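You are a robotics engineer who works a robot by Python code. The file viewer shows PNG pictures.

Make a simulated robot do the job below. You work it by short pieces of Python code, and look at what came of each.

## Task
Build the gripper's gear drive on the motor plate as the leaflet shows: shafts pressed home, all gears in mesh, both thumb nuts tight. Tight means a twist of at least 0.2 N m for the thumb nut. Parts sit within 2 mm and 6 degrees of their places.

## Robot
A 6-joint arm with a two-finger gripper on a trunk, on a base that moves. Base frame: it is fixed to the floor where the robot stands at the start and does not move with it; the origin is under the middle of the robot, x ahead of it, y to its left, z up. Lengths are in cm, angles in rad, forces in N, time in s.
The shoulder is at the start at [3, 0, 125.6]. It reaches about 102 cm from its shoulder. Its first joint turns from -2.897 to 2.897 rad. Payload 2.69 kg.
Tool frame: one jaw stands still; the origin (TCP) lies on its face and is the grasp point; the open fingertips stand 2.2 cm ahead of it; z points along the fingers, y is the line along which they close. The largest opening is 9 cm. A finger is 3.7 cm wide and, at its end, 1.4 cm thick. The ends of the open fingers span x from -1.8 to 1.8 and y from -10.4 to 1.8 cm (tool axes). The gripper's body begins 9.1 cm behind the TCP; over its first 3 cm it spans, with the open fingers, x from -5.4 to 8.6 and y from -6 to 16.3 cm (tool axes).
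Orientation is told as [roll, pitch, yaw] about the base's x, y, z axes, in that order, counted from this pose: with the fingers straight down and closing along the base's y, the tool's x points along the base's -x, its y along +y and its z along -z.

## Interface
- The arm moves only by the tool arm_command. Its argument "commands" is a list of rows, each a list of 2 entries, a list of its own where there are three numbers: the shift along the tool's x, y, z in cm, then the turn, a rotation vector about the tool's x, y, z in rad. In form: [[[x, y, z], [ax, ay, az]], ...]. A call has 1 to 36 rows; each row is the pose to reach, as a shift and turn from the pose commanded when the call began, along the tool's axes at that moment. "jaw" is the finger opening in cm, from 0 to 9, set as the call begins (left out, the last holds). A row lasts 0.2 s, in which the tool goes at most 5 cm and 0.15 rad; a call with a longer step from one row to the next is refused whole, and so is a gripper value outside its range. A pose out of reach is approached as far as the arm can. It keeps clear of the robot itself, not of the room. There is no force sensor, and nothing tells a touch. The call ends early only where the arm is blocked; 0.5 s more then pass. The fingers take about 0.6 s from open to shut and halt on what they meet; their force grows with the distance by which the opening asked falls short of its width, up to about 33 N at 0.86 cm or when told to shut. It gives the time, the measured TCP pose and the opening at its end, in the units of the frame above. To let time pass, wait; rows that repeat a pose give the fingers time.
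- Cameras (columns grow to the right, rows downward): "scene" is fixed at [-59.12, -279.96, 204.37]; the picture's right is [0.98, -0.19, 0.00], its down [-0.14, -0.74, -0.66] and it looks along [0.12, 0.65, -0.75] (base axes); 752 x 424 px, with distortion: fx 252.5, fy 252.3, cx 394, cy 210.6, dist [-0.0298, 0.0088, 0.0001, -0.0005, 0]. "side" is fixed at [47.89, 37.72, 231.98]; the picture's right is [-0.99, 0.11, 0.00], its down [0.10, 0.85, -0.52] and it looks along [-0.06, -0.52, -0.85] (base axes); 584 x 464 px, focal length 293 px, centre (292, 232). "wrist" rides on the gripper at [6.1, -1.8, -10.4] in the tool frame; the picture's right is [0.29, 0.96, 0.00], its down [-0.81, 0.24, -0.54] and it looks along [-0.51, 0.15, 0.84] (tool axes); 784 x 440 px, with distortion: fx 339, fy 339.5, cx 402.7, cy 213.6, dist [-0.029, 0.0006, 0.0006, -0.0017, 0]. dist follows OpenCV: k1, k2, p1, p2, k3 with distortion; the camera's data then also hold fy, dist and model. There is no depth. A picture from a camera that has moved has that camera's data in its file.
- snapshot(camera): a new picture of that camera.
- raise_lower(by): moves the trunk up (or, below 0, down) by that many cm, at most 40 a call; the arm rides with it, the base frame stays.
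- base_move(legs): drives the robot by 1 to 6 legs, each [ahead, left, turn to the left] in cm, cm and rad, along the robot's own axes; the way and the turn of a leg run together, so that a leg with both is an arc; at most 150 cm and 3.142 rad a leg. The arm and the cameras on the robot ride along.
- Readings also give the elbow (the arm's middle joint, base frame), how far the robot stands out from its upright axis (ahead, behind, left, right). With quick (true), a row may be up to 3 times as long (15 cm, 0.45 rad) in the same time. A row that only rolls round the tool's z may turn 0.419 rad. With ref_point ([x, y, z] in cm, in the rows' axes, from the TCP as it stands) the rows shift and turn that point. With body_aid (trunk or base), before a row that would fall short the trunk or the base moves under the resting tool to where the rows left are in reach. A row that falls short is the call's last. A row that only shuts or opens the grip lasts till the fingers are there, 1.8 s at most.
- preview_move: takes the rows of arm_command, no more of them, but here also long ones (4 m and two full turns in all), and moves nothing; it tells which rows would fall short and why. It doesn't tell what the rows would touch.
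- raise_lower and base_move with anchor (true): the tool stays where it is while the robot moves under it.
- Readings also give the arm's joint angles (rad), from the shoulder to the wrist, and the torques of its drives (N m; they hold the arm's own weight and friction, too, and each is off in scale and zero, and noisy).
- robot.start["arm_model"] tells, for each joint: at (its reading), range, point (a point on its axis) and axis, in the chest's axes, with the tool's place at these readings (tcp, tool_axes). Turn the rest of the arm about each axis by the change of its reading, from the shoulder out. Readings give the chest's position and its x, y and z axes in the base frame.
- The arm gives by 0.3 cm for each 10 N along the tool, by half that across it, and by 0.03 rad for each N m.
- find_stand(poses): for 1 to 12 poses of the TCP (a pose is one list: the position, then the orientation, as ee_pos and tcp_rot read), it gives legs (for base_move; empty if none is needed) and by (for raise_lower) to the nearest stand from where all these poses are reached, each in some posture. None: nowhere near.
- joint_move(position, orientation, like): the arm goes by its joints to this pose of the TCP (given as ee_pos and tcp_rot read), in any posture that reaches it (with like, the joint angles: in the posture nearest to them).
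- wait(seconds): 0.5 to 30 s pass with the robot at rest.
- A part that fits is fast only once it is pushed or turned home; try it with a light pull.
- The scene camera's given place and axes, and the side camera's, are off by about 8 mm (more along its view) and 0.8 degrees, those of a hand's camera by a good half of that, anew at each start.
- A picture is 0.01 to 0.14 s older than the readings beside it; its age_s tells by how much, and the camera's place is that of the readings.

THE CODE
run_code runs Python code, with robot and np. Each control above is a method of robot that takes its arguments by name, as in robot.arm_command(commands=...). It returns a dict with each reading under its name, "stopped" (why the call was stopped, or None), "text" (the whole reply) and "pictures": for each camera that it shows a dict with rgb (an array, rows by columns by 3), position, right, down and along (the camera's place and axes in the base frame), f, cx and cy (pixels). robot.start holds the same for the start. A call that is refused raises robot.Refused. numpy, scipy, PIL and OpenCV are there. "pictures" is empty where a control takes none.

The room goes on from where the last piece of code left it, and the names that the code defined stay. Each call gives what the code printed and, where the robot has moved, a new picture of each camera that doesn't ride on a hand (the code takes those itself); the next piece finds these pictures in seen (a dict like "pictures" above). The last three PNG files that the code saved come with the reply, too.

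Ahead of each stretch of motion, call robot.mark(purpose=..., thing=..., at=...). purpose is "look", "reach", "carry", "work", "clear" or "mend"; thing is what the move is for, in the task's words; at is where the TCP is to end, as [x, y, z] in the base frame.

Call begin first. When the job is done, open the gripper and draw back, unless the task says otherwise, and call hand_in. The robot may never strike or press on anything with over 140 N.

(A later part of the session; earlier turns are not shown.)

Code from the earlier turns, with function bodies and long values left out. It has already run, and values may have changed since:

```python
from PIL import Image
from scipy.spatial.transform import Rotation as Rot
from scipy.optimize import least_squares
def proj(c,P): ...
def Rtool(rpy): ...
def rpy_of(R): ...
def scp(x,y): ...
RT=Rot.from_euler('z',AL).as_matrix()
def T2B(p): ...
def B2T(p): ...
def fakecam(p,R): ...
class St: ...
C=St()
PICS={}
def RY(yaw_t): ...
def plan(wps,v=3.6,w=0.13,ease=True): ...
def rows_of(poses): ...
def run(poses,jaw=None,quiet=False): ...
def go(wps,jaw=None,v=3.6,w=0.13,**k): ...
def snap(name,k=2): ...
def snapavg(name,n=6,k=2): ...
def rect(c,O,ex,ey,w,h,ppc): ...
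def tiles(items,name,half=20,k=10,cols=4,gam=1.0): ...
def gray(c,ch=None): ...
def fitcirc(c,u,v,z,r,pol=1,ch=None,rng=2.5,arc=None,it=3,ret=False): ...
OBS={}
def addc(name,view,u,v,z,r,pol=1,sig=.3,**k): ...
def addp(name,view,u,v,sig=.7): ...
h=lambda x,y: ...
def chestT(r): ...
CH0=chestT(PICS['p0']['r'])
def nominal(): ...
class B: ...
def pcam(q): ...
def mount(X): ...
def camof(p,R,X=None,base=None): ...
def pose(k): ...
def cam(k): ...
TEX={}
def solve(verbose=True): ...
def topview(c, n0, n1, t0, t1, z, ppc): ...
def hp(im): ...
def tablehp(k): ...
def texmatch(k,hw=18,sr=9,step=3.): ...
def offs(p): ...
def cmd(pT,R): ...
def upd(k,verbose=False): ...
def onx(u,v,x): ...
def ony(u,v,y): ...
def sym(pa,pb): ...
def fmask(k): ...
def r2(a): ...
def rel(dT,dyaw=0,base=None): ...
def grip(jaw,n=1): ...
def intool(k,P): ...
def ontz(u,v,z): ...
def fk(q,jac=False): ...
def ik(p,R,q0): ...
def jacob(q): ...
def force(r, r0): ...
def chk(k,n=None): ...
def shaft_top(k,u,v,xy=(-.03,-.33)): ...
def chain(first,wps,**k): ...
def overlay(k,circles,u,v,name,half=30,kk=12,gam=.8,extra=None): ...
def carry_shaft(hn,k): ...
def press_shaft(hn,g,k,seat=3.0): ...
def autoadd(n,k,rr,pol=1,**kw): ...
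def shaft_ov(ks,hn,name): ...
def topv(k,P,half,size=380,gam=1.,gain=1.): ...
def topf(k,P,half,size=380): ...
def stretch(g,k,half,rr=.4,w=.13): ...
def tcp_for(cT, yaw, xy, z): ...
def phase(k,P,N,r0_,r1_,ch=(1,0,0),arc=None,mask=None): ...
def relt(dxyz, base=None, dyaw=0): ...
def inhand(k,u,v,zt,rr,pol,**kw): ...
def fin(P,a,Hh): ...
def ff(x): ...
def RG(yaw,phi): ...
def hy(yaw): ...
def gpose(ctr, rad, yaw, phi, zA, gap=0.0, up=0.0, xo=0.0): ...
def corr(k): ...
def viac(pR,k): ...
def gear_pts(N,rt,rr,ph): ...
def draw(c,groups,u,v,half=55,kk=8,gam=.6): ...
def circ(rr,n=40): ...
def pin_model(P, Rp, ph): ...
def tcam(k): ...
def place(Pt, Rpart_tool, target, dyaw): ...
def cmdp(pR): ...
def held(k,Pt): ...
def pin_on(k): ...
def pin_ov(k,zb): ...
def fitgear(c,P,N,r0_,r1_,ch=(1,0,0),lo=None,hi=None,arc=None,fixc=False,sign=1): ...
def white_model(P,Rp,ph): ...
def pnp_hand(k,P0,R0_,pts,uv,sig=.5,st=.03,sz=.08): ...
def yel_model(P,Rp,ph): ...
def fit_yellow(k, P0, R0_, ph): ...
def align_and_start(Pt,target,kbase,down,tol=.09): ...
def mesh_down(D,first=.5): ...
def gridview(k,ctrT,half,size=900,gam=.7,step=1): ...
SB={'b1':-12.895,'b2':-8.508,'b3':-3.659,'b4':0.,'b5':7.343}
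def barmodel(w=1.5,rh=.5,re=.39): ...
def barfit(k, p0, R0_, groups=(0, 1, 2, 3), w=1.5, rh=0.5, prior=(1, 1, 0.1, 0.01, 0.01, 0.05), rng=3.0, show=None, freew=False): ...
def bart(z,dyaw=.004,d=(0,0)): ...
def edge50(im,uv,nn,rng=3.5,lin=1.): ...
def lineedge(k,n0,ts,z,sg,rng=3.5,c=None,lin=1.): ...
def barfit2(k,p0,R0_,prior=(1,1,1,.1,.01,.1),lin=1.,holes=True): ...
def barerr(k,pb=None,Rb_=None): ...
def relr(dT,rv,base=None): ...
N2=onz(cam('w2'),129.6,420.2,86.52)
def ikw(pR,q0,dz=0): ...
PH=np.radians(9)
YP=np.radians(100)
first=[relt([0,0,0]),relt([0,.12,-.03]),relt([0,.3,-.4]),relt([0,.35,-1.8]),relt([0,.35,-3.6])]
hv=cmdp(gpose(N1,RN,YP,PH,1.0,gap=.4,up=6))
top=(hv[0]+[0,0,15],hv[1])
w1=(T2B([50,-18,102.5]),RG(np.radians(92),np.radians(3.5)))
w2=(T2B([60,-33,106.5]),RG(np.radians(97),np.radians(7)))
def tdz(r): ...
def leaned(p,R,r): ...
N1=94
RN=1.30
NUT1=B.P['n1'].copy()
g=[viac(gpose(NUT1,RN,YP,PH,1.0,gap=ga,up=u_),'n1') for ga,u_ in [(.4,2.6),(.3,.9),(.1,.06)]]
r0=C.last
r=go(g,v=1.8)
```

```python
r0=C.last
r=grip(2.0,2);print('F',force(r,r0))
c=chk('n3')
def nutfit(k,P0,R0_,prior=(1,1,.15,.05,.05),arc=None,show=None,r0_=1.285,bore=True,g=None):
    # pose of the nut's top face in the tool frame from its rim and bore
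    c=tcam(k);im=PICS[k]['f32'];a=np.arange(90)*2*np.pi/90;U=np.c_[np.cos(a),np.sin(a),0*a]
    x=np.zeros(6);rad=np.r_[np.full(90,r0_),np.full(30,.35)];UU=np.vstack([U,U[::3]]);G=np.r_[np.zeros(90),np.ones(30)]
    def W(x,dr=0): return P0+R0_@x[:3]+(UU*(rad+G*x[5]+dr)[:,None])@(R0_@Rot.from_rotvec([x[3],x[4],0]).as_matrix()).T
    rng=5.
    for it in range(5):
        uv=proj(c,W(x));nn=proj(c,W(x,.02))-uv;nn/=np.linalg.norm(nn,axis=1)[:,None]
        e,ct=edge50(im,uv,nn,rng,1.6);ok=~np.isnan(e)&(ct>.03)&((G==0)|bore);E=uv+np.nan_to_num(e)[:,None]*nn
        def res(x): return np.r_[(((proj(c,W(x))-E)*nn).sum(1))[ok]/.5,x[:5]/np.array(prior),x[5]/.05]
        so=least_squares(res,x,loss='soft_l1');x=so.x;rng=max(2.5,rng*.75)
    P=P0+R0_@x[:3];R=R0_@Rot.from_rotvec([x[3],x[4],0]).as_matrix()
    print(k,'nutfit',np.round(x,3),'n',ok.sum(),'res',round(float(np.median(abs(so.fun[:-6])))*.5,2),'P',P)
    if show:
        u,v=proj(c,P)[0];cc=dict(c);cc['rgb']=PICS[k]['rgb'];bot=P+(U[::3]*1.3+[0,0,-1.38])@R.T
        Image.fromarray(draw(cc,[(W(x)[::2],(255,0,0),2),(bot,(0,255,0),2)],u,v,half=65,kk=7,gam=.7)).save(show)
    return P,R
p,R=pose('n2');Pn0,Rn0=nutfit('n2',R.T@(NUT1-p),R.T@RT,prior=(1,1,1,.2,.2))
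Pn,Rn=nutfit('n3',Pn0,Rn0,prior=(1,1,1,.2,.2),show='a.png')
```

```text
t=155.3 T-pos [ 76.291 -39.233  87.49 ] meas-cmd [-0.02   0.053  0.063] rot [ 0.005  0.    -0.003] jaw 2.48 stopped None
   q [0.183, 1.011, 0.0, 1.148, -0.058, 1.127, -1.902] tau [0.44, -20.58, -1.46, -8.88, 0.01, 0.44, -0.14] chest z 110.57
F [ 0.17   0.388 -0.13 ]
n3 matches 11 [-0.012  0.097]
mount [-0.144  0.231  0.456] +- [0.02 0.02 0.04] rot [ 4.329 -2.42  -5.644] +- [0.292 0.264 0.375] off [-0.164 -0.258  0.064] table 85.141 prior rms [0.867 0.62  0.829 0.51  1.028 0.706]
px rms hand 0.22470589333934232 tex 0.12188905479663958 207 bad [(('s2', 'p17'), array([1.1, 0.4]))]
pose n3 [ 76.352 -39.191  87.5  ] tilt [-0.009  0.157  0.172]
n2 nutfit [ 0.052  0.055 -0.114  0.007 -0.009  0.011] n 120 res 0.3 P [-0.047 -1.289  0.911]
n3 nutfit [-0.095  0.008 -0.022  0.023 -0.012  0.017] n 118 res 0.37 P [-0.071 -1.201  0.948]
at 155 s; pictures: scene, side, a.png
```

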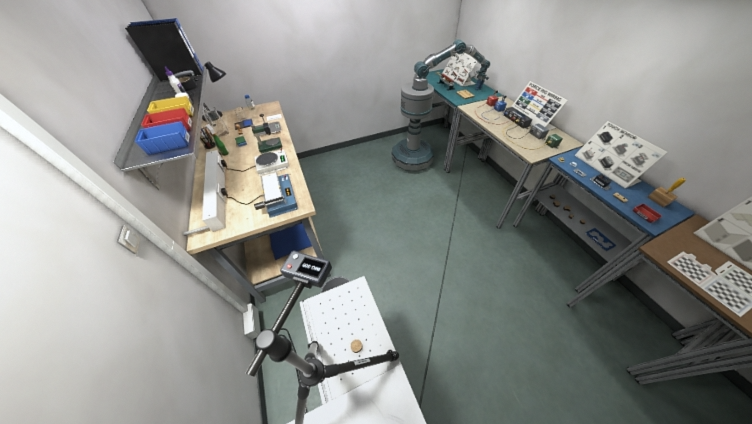

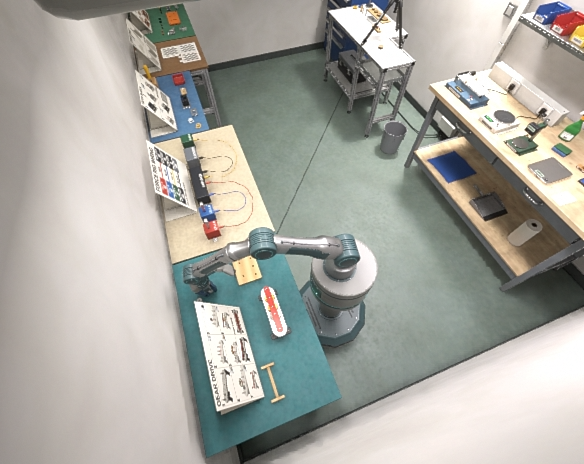

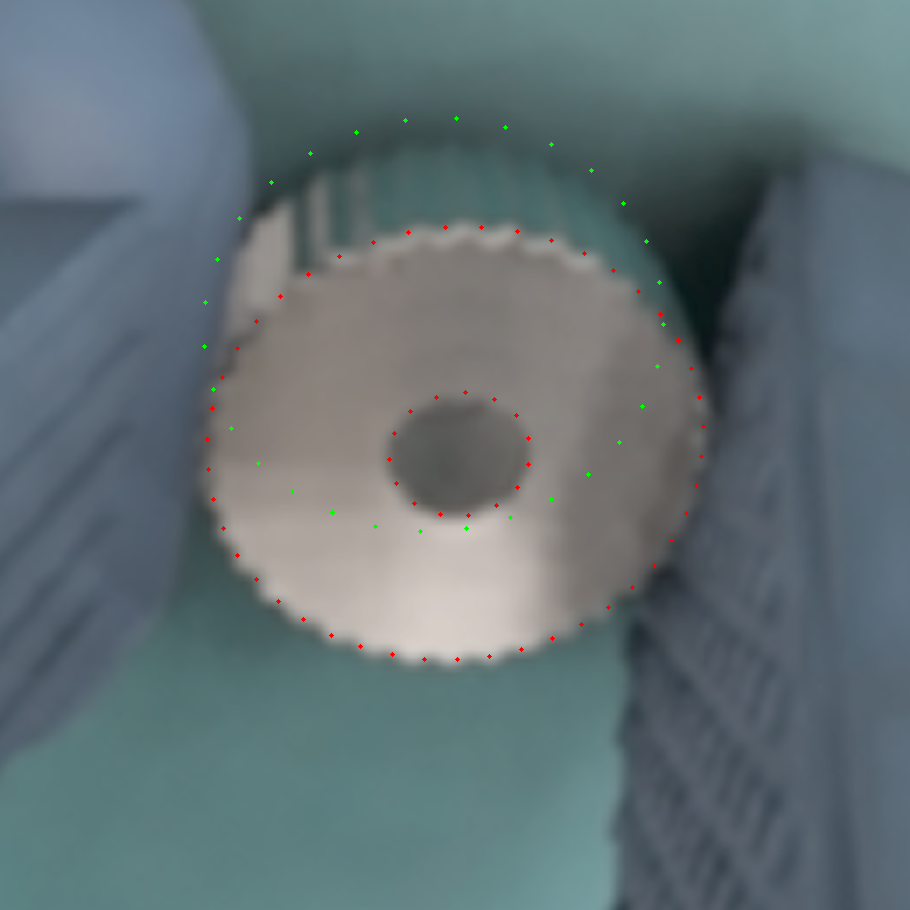

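```python
p,R=pose('n3');Pn,Rn=nutfit('n3',R.T@(NUT1-p),R.T@RT,prior=(1,1,.02,.015,.015))
print(Rot.from_matrix(RT.T@R@Rn).as_rotvec(),B2T(p+R@Pn))
Rn=R.T@RT
pc,Rch=chestT(C.last);q0=np.array(C.last['joint angles'])
HN=1.38
def nutpose(post,ztop,yaw,Pn_=None,d=(0,0)):
    # true TCP pose with the nut's top centre over a post, the hand at table yaw 'yaw'
    R=RG(yaw,PH);return np.r_[B.P[post][:2],ztop]+T2B([d[0],d[1],0])-R@(Pn if Pn_ is None else Pn_),R
for post in ('pR','pL'):
    q=q0.copy();out=[]
    for yw in list(range(100,215,5))+list(range(210,-170,-5)):
        q,e=ikw(nutpose(post,97,np.radians(yw)),q);out.append((yw,round(q[6],2)))
    print(post,out[23:33],out[-12:])
Y0=np.radians(180)
hov=cmdp(nutpose('pR',95.75+HN+1.1,Y0));print(B2T(hov[0]))
robot.mark(purpose="carry",thing="thumb nut",at=(hov[0]-[0,0,1.3]).tolist())
first=[rel([0,0,.5]),rel([0,0,2.0])]
wps=[(T2B([73,-38.3,94.5]),RG(np.radians(108),PH)),(T2B([61,-33,100.3]),RG(np.radians(142),PH)),(hov[0]+T2B([1,-.5,1.6]),RG(np.radians(174),PH)),hov]
r=run(chain(first,wps,v=3.8,w=.14))
c=snapavg('n4',k=2);upd('n4')
```

```text
n3 nutfit [-0.065  0.017 -0.058  0.014 -0.02   0.015] n 118 res 0.31 P [-0.03  -1.204  0.87 ]
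[ 0.014 -0.02   0.   ] [ 77.384 -38.977  86.453]
pR [(210, np.float64(-3.43)), (205, np.float64(-3.33)), (200, np.float64(-3.24)), (195, np.float64(-3.15)), (190, np.float64(-3.07)), (185, np.float64(-2.99)), (180, np.float64(-2.9)), (175, np.float64(-2.82)), (170, np.float64(-2.75)), (165, np.float64(-2.67))] [(-110, np.float64(2.01)), (-115, np.float64(2.12)), (-120, np.float64(2.24)), (-125, np.float64(2.35)), (-130, np.float64(2.46)), (-135, np.float64(2.56)), (-140, np.float64(2.66)), (-145, np.float64(2.76)), (-150, np.float64(2.86)), (-155, np.float64(2.95)), (-160, np.float64(3.04)), (-165, np.float64(3.13))]
pL [(210, np.float64(-2.96)), (205, np.float64(-2.88)), (200, np.float64(-2.8)), (195, np.float64(-2.72)), (190, np.float64(-2.65)), (185, np.float64(-2.57)), (180, np.float64(-2.49)), (175, np.float64(-2.42)), (170, np.float64(-2.35)), (165, np.float64(-2.27))] [(-110, np.float64(2.59)), (-115, np.float64(2.69)), (-120, np.float64(2.79)), (-125, np.float64(2.88)), (-130, np.float64(2.98)), (-135, np.float64(3.06)), (-140, np.float64(3.15)), (-145, np.float64(3.24)), (-150, np.float64(3.32)), (-155, np.float64(3.4)), (-160, np.float64(3.48)), (-165, np.float64(3.56))]
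[ 50.475 -27.519  99.188]
t=159.1 T-pos [ 50.297 -27.262  99.17 ] meas-cmd [-0.178  0.257 -0.018] rot [0.002 0.002 0.001] jaw 2.48 stopped None
   q [-0.051, 0.216, 0.0, 2.244, -0.241, 0.7, -2.909] tau [0.21, -9.13, -2.05, -7.65, -0.1, 0.05, -0.06] chest z 110.7
n4 matches 27 [-0.144  0.037]
mount [-0.143  0.247  0.457] +- [0.018 0.018 0.04 ] rot [ 4.311 -2.486 -5.676] +- [0.286 0.26  0.373] off [-0.161 -0.258  0.059] table 85.139 prior rms [0.861 0.625 0.828 0.514 1.046 0.704]
px rms hand 0.22507073049949122 tex 0.12188365367629217 209 bad [(('s2', 'p17'), array([1.1, 0.5]))]
pose n4 [ 50.402 -27.319  99.197] tilt [-0.122  0.122  1.568]
at 159 s; pictures: scene, side, n4.png
```

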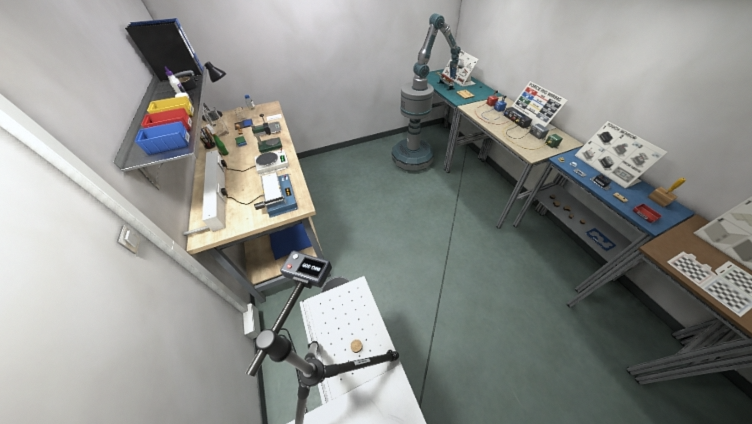

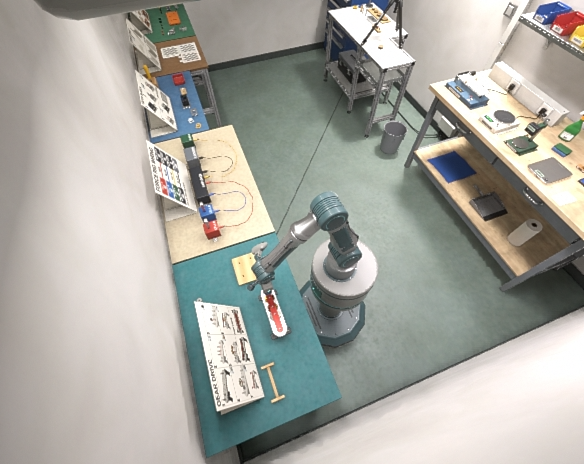

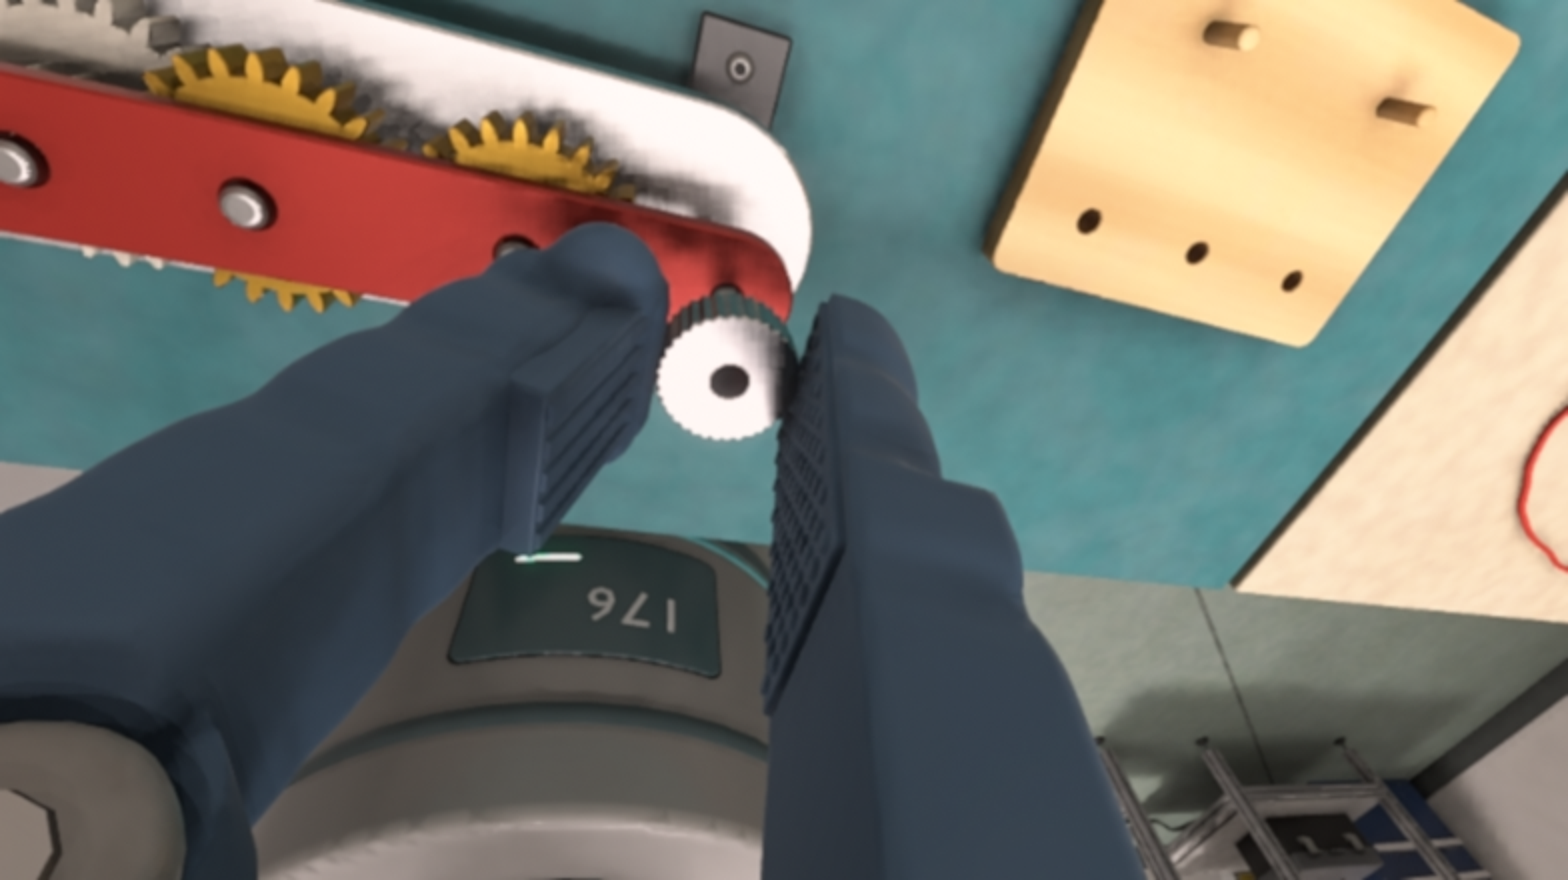

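```python
def stop(n): return B.P[n]+[0,0,3.58]
def barpts():
    o=np.r_[B.P['h1'][:2],94.66];Rw=Rot.from_euler('z',.004).as_matrix()@RT
    L=[[s*1.5,t,0] for s in (1,-1) for t in np.arange(-12.9,7.4,.4)]+[[1.5*np.cos(a),SB['b5']+1.5*np.sin(a),0] for a in np.linspace(0,np.pi,14)]+[[1.5*np.cos(a),SB['b1']-1.5*np.sin(a),0] for a in np.linspace(0,np.pi,14)]
    return o+np.array(L)@Rw.T
def ov(k,name,post='pR',half=60,kk=7):
    c=cam(k);c['rgb']=PICS[k]['rgb'];G=[(barpts(),(255,255,0),2)]+[(stop(n)+circ(.3,16),(0,255,0),1) for n in('h1','h2','h3')]+[(np.r_[B.P[post][:2],94.66]+circ(.38,20),(0,255,255),1),(B.P[post]+circ(.2,12),(255,0,255),1)]
    T=[]
    for P in [np.r_[B.P[post][:2],96],stop('h2'),stop('h1'),stop('h3')]:
        u,v=proj(c,P)[0]
        if 0<u<784 and 0<v<440 and len(T)<2: T.append(draw(c,G,u,v,half,kk,.7))
    Image.fromarray(np.hstack(T)).save(name)
ov('n4','a.png')
for n in('scBR',): u,v=proj(cam('n4'),B.P[n])[0];print(n,u,v,fitcirc(PICS['n4'],u,v,B.P[n][2],.2,1))
Pn4,Rn4=nutfit('n4',Pn,Rn,prior=(1,1,.03,.015,.015),show='b.png')
print('err',B2T(held('n4',Pn4)-B.P['pR']),'tilt',Rot.from_matrix(pose('n4')[1]@Rn).apply([0,0,1])@RT)
```

```text
scBR 369.8177192466813 33.63052762542253 (np.float64(369.6409034667452), np.float64(34.06077333763692), np.float64(0.15540877376557538), np.float64(0.029171719558793885))
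n4 nutfit [-0.025  0.018 -0.013 -0.001 -0.033  0.014] n 117 res 0.27 P [-0.052 -1.185  0.886]
err [-0.047  0.101  2.384] tilt [-0.004 -0.001  1.   ]
at 159 s; pictures: a.png, b.png
```

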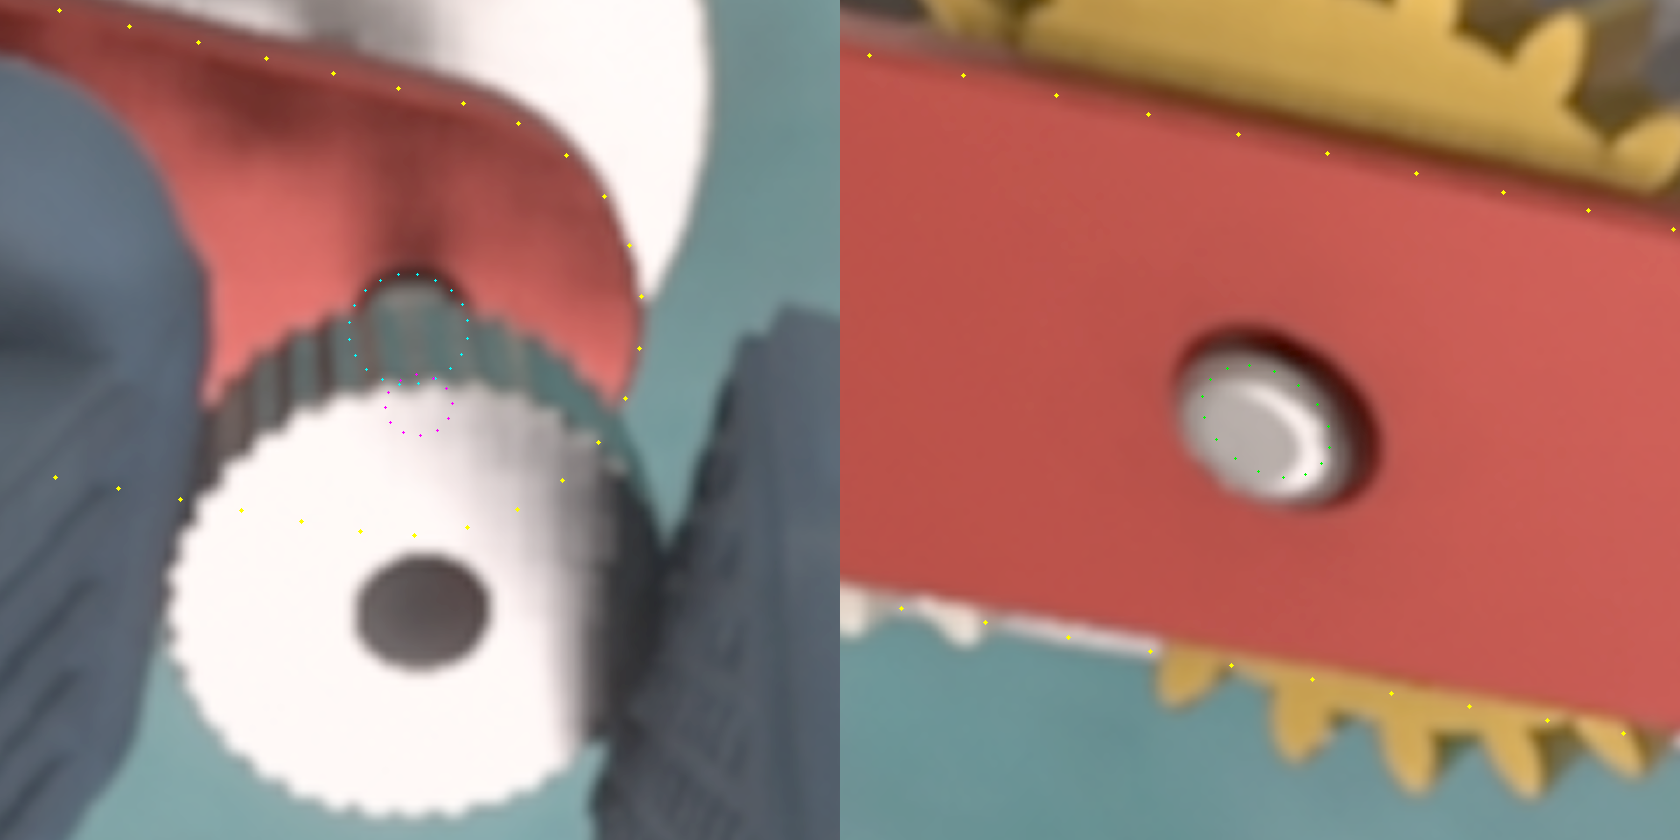

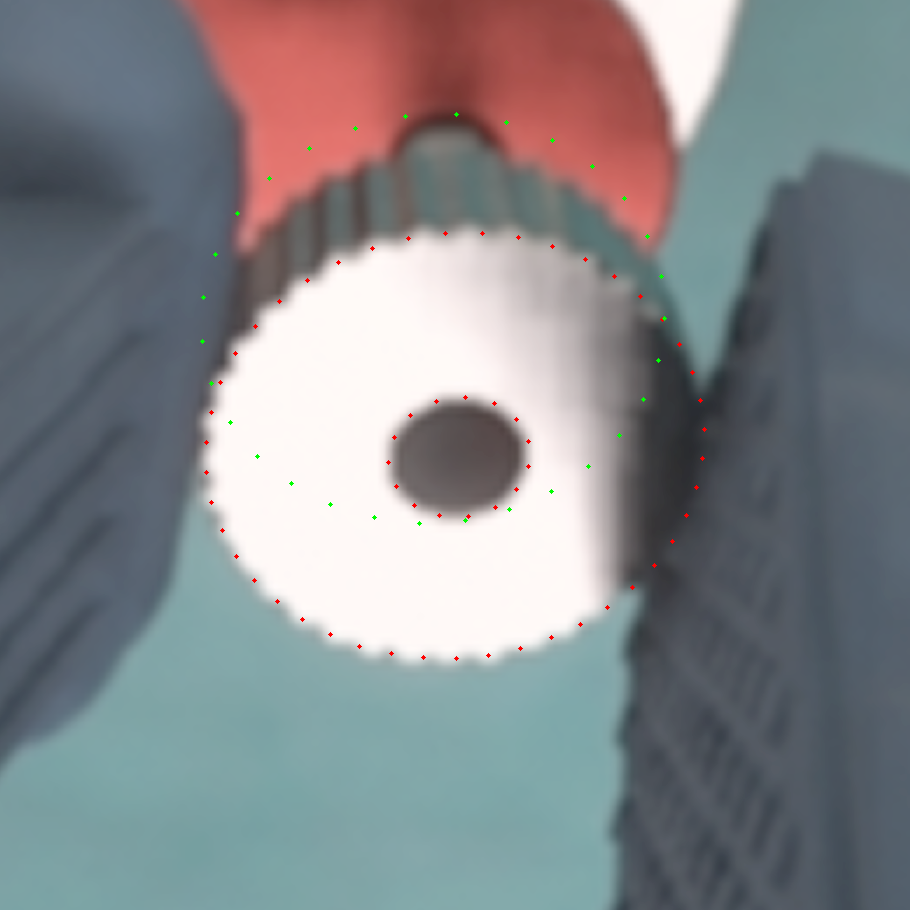

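```python
Pn=(Pn+Pn4)/2
def nuterr(k,post,P=None):
    e=B2T(held(k,Pn if P is None else P)-B.P[post]);print(k,'nut err n,t',e[:2],'top z',round(e[2]+B.P[post][2],3));return e
r=run([rel([.03,-.04,-.35]),rel([.05,-.07,-.7]),rel([.05,-.07,-.8])])
c=snapavg('n5',k=0);upd('n5');e=nuterr('n5','pR');ov('n5','a.png')
```

```text
t=160.1 T-pos [ 50.411 -27.383  98.34 ] meas-cmd [-0.114  0.206 -0.048] rot [-0.     0.002  0.001] jaw 2.48 stopped None
   q [-0.047, 0.232, 0.0, 2.25, -0.248, 0.679, -2.904] tau [-0.58, -9.0, -1.54, -7.5, -0.16, 0.03, -0.02] chest z 110.7
n5 matches 26 [-0.083  0.114]
mount [-0.144  0.26   0.458] +- [0.016 0.017 0.039] rot [ 4.291 -2.536 -5.704] +- [0.28  0.257 0.372] off [-0.158 -0.259  0.054] table 85.137 prior rms [0.859 0.623 0.823 0.514 1.06  0.701]
px rms hand 0.2251672653162252 tex 0.12268076567823982 210 bad [(('s2', 'p17'), array([1.1, 0.5]))]
pose n5 [ 50.46  -27.435  98.447] tilt [-0.123  0.123  1.567]
n5 nut err n,t [ 0.034 -0.005] top z 97.393
at 160 s; pictures: scene, side, a.png
```

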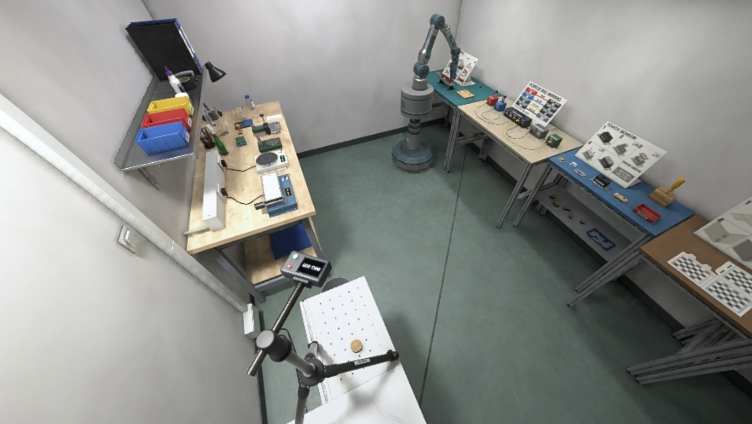

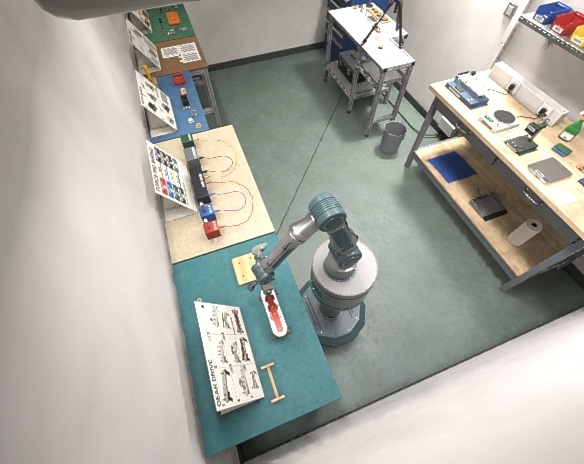

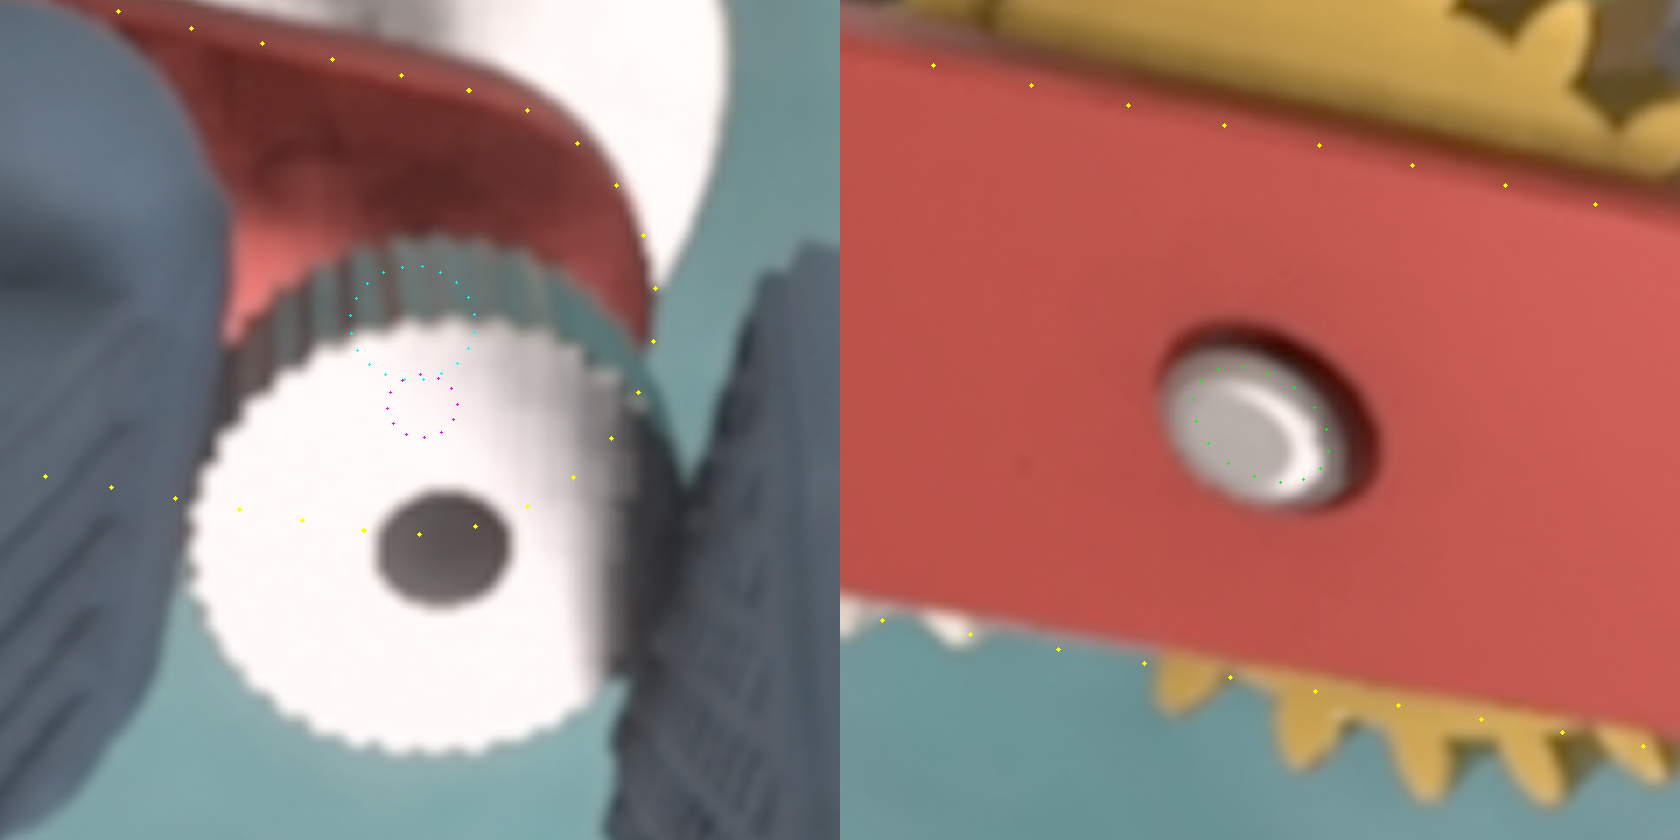

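```python
r0n=C.last
r=run([rel([-.01,0,-.25]),rel([-.01,0,-.5]),rel([-.01,0,-.6])]);print('F',force(r,r0n))
c=chk('n6');P6,R6=nutfit('n6',Pn,Rn,prior=(1,1,.1,.05,.05),show='b.png');e=nuterr('n6','pR')
```

```text
t=161.0 T-pos [ 50.329 -27.466  97.76 ] meas-cmd [-0.186  0.123 -0.028] rot [-0.     0.003  0.001] jaw 2.48 stopped None
   q [-0.047, 0.246, 0.0, 2.253, -0.251, 0.665, -2.899] tau [0.21, -9.6, -1.37, -8.06, -0.11, -0.33, -0.09] chest z 110.7
F [-1.336  1.03  -0.235]
n6 matches 25 [-0.078  0.09 ]
mount [-0.143  0.264  0.459] +- [0.016 0.017 0.039] rot [ 4.321 -2.55  -5.702] +- [0.277 0.255 0.371] off [-0.158 -0.258  0.054] table 85.136 prior rms [0.855 0.619 0.821 0.514 1.055 0.697]
px rms hand 0.22576071778913068 tex 0.12267950445550468 210 bad [(('s2', 'p17'), array([1.1, 0.5]))]
pose n6 [ 50.407 -27.468  97.836] tilt [-0.121  0.123  1.568]
n6 nutfit [-0.047  0.043 -0.088  0.029 -0.047  0.018] n 111 res 0.27 P [-0.091 -1.17   0.971]
n6 nut err n,t [-0.017 -0.036] top z 96.784
at 161 s; pictures: scene, side, b.png
```

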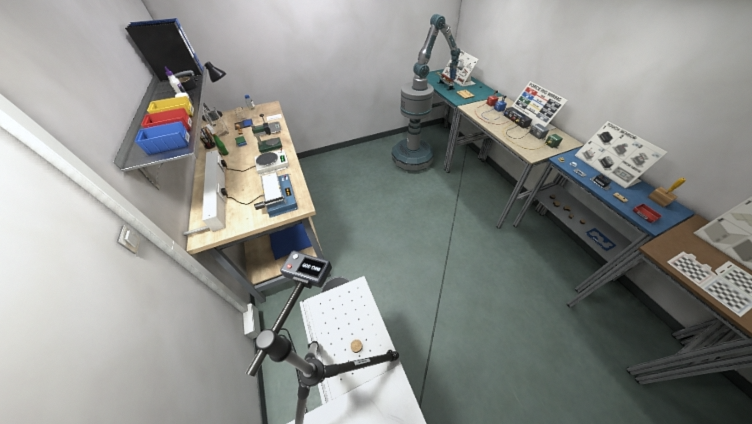

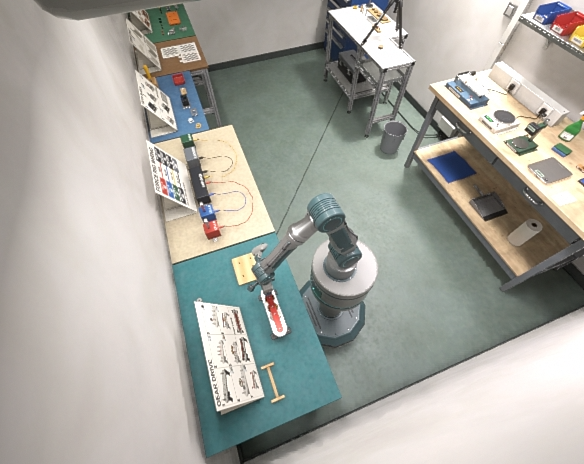

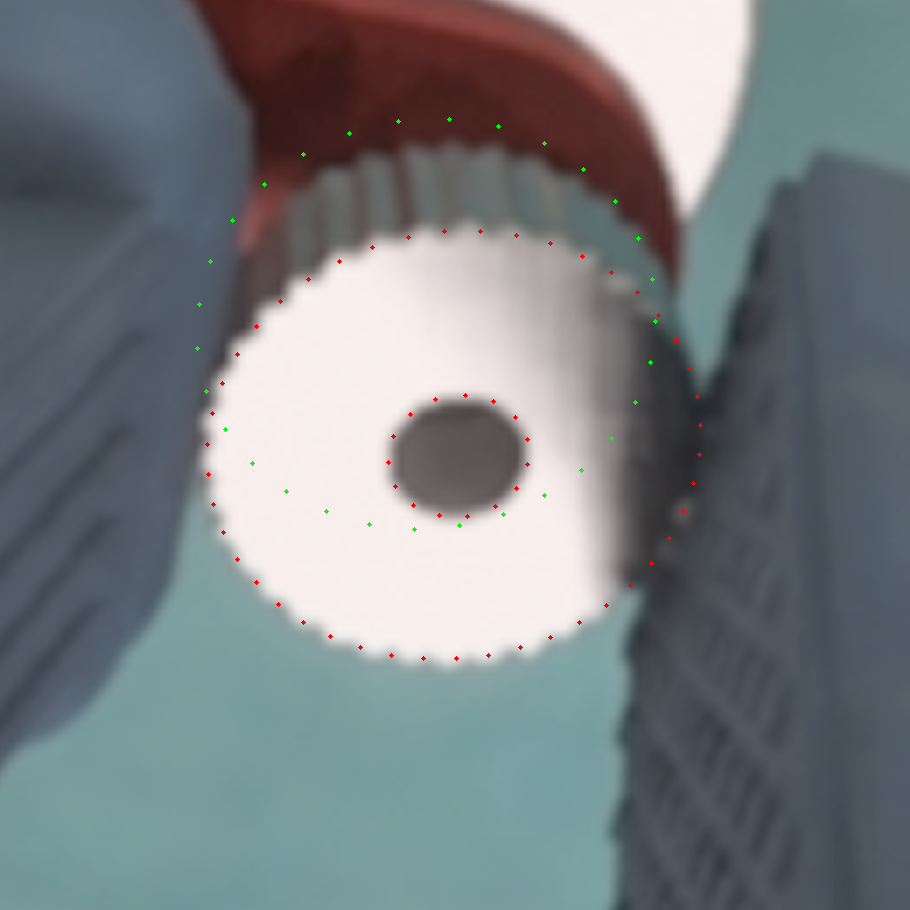

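```python
for i in range(3):
    r=run([rel([.005,.01,-.14]),rel([.005,.01,-.25])]);F=force(r,r0n);print('F',F)
    k='n7'+'abc'[i];c=chk(k);e=nuterr(k,'pR')
    if F[2]>3 or e[2]+B.P['pR'][2]<96.1: break
P6,R6=nutfit(k,Pn,Rn,prior=(1,1,.1,.05,.05),show='b.png');kn=k
```

```text
t=161.6 T-pos [ 50.353 -27.451  97.57 ] meas-cmd [-0.167  0.128  0.032] rot [-0.     0.002  0.001] jaw 2.48 stopped None
   q [-0.049, 0.25, 0.0, 2.257, -0.255, 0.656, -2.892] tau [-0.89, -9.24, -1.45, -7.92, -0.09, -0.18, -0.12] chest z 110.7
F [-0.687 -0.755 -0.292]
n7a matches 26 [-0.086  0.026]
mount [-0.14   0.263  0.459] +- [0.015 0.016 0.039] rot [ 4.341 -2.566 -5.682] +- [0.275 0.253 0.37 ] off [-0.159 -0.259  0.053] table 85.135 prior rms [0.851 0.616 0.819 0.513 1.048 0.693]
px rms hand 0.2262978352200288 tex 0.12259184494314468 210 bad [(('s2', 'p17'), array([1.1, 0.5]))]
pose n7a [ 50.411 -27.451  97.582] tilt [-0.122  0.123  1.567]
n7a nut err n,t [-0.012 -0.015] top z 96.53
t=162.3 T-pos [ 50.261 -27.408  97.25 ] meas-cmd [-0.264  0.161 -0.038] rot [0.001 0.004 0.002] jaw 2.48 stopped None
   q [-0.049, 0.257, 0.0, 2.257, -0.257, 0.653, -2.892] tau [-0.64, -10.17, -1.54, -8.58, -0.21, -1.05, -0.03] chest z 110.7
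F [-3.375 -0.377  0.29 ]
n7b matches 25 [-0.034  0.127]
mount [-0.141  0.265  0.459] +- [0.015 0.016 0.039] rot [ 4.38  -2.575 -5.679] +- [0.272 0.252 0.369] off [-0.159 -0.258  0.053] table 85.134 prior rms [0.851 0.615 0.817 0.512 1.042 0.69 ]
px rms hand 0.22674886384069948 tex 0.12265279107512583 210 bad [(('s2', 'p17'), array([1.2, 0.5]))]
pose n7b [ 50.362 -27.437  97.338] tilt [-0.12   0.124  1.569]
n7b nut err n,t [-0.062 -0.003] top z 96.286
t=162.9 T-pos [ 50.261 -27.408  97.25 ] meas-cmd [-0.269  0.151  0.212] rot [0.001 0.003 0.002] jaw 2.44 stopped None
   q [-0.049, 0.257, 0.0, 2.257, -0.257, 0.651, -2.892] tau [0.06, -7.7, -1.5, -7.84, 0.1, -1.15, -0.06] chest z 110.66
F [-4.2    0.418  6.125]
n7c matches 25 [0.031 0.311]
mount [-0.142  0.267  0.46 ] +- [0.014 0.015 0.039] rot [ 4.424 -2.59  -5.674] +- [0.27  0.25  0.368] off [-0.159 -0.258  0.052] table 85.133 prior rms [0.851 0.617 0.816 0.511 1.037 0.686]
px rms hand 0.22703308838785524 tex 0.12248046640516463 210 bad [(('s2', 'p17'), array([1.2, 0.5]))]
pose n7c [ 50.353 -27.433  97.332] tilt [-0.122  0.124  1.57 ]
n7c nut err n,t [-0.068 -0.   ] top z 96.279
n7c nutfit [-0.076  0.12  -0.182  0.024 -0.027  0.017] n 111 res 0.22 P [-0.171 -1.169  1.067]
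at 163 s; pictures: scene, side, b.png
```

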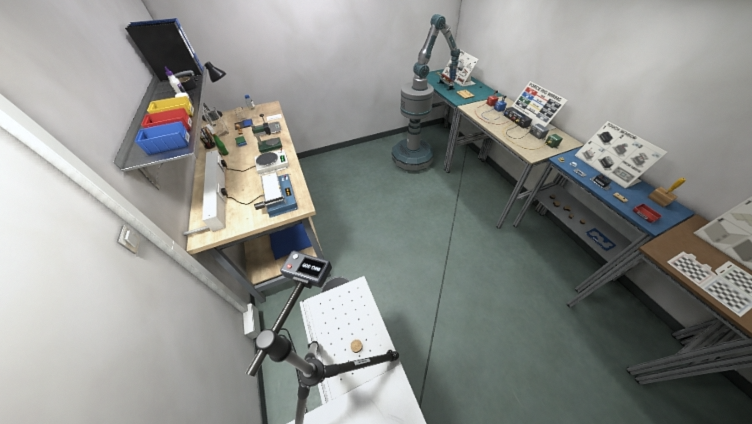

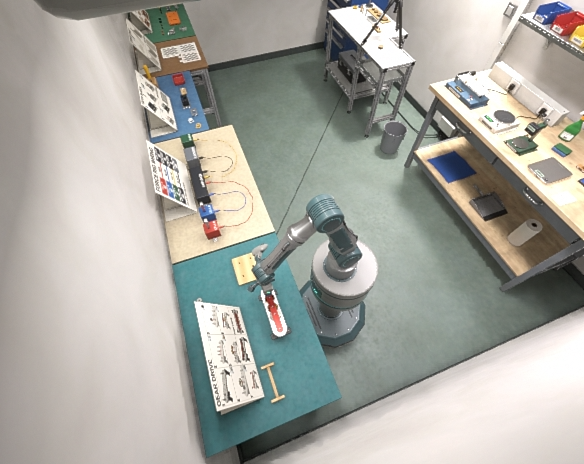

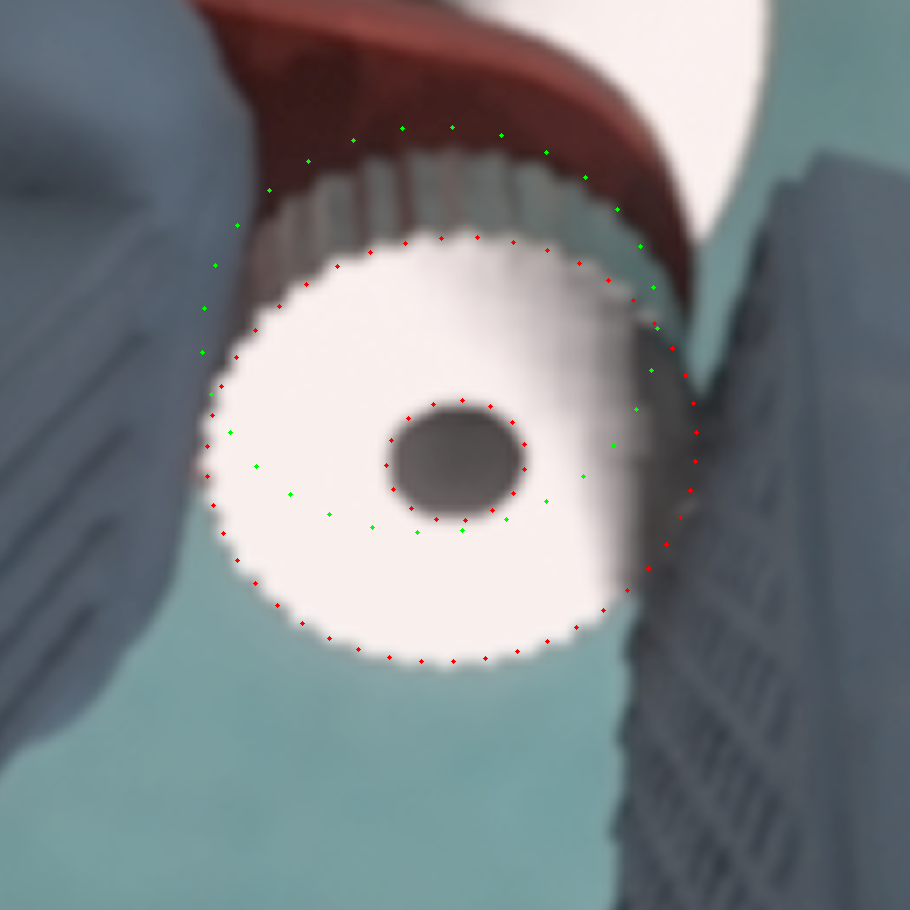

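```python
class S: pass
S.yaw=Y0;S.post='pR'
S.A=C.p+C.R@Pn;S.dR=C.R@RG(Y0,PH).T;print(B2T(S.A),Rot.from_matrix(S.dR).as_rotvec())
def npose(yaw,A,gap=0.,up=0.):
    R=S.dR@RG(yaw,PH);return A-R@Pn+hy(yaw)*gap+[0,0,up],R
def turn(y1,dA=(0,0,0),dz=0.,step=.145,jaw=None,ease=(True,True),quiet=False):
    y0=S.yaw;n=int(np.ceil(abs(y1-y0)/step+.5*sum(ease)));w=np.ones(n)
    if n>2:
        if ease[0]: w[0]=.5
        if ease[1]: w[-1]=.5
    s=np.cumsum(w)/w.sum();ps=[npose(y0+(y1-y0)*x,S.A+T2B(dA)*min(1,(i+1)/3)+[0,0,dz*x]) for i,x in enumerate(s)]
    r=run(ps,jaw=jaw,quiet=quiet);S.yaw=y1;S.A=S.A+T2B(dA)+[0,0,dz];return r
robot.mark(purpose="work",thing="thumb nut",at=npose(np.radians(-152),S.A)[0].tolist())
r=turn(np.radians(20),dA=(-.05,0,.08),dz=-.045)
c=chk('n8');P8,R8=nutfit('n8',Pn,Rn,prior=(1,1,.02,.05,.05),show='b.png');e=nuterr('n8','pR');e=nuterr('n8','pR',P8)
Image.fromarray(c['rgb']).resize((1568,880),Image.BICUBIC).save('a.png')
```

```text
[ 50.492 -26.514  95.986] [ 0.003 -0.001 -0.001]
t=167.5 T-pos [ 50.124 -25.408  97.18 ] meas-cmd [0.078 0.142 0.103] rot [-0.004 -0.001 -0.003] jaw 2.47 stopped None
   q [0.08, 0.274, 0.0, 2.231, 0.218, 0.71, -0.602] tau [-0.27, -9.41, -1.22, -6.17, 0.08, 0.17, -0.14] chest z 110.7
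n8 matches 37 [-0.138 -0.034]
mount [-0.136  0.265  0.468] +- [0.014 0.015 0.039] rot [ 4.454 -2.526 -5.578] +- [0.265 0.247 0.366] off [-0.158 -0.258  0.052] table 85.127 prior rms [0.851 0.623 0.811 0.511 1.031 0.682]
px rms hand 0.22637620340326747 tex 0.1228703359613803 214 bad [(('s2', 'p17'), array([1.2, 0.5]))]
pose n8 [ 50.035 -25.379  97.249] tilt [ 0.097  0.135 -1.22 ]
n8 nutfit [-0.05   0.079 -0.07  -0.033 -0.023  0.011] n 110 res 0.38 P [-0.127 -1.17   0.953]
n8 nut err n,t [0.052 0.049] top z 96.196
n8 nut err n,t [0.121 0.112] top z 96.126
at 167 s; pictures: scene, side, b.png, a.png
```

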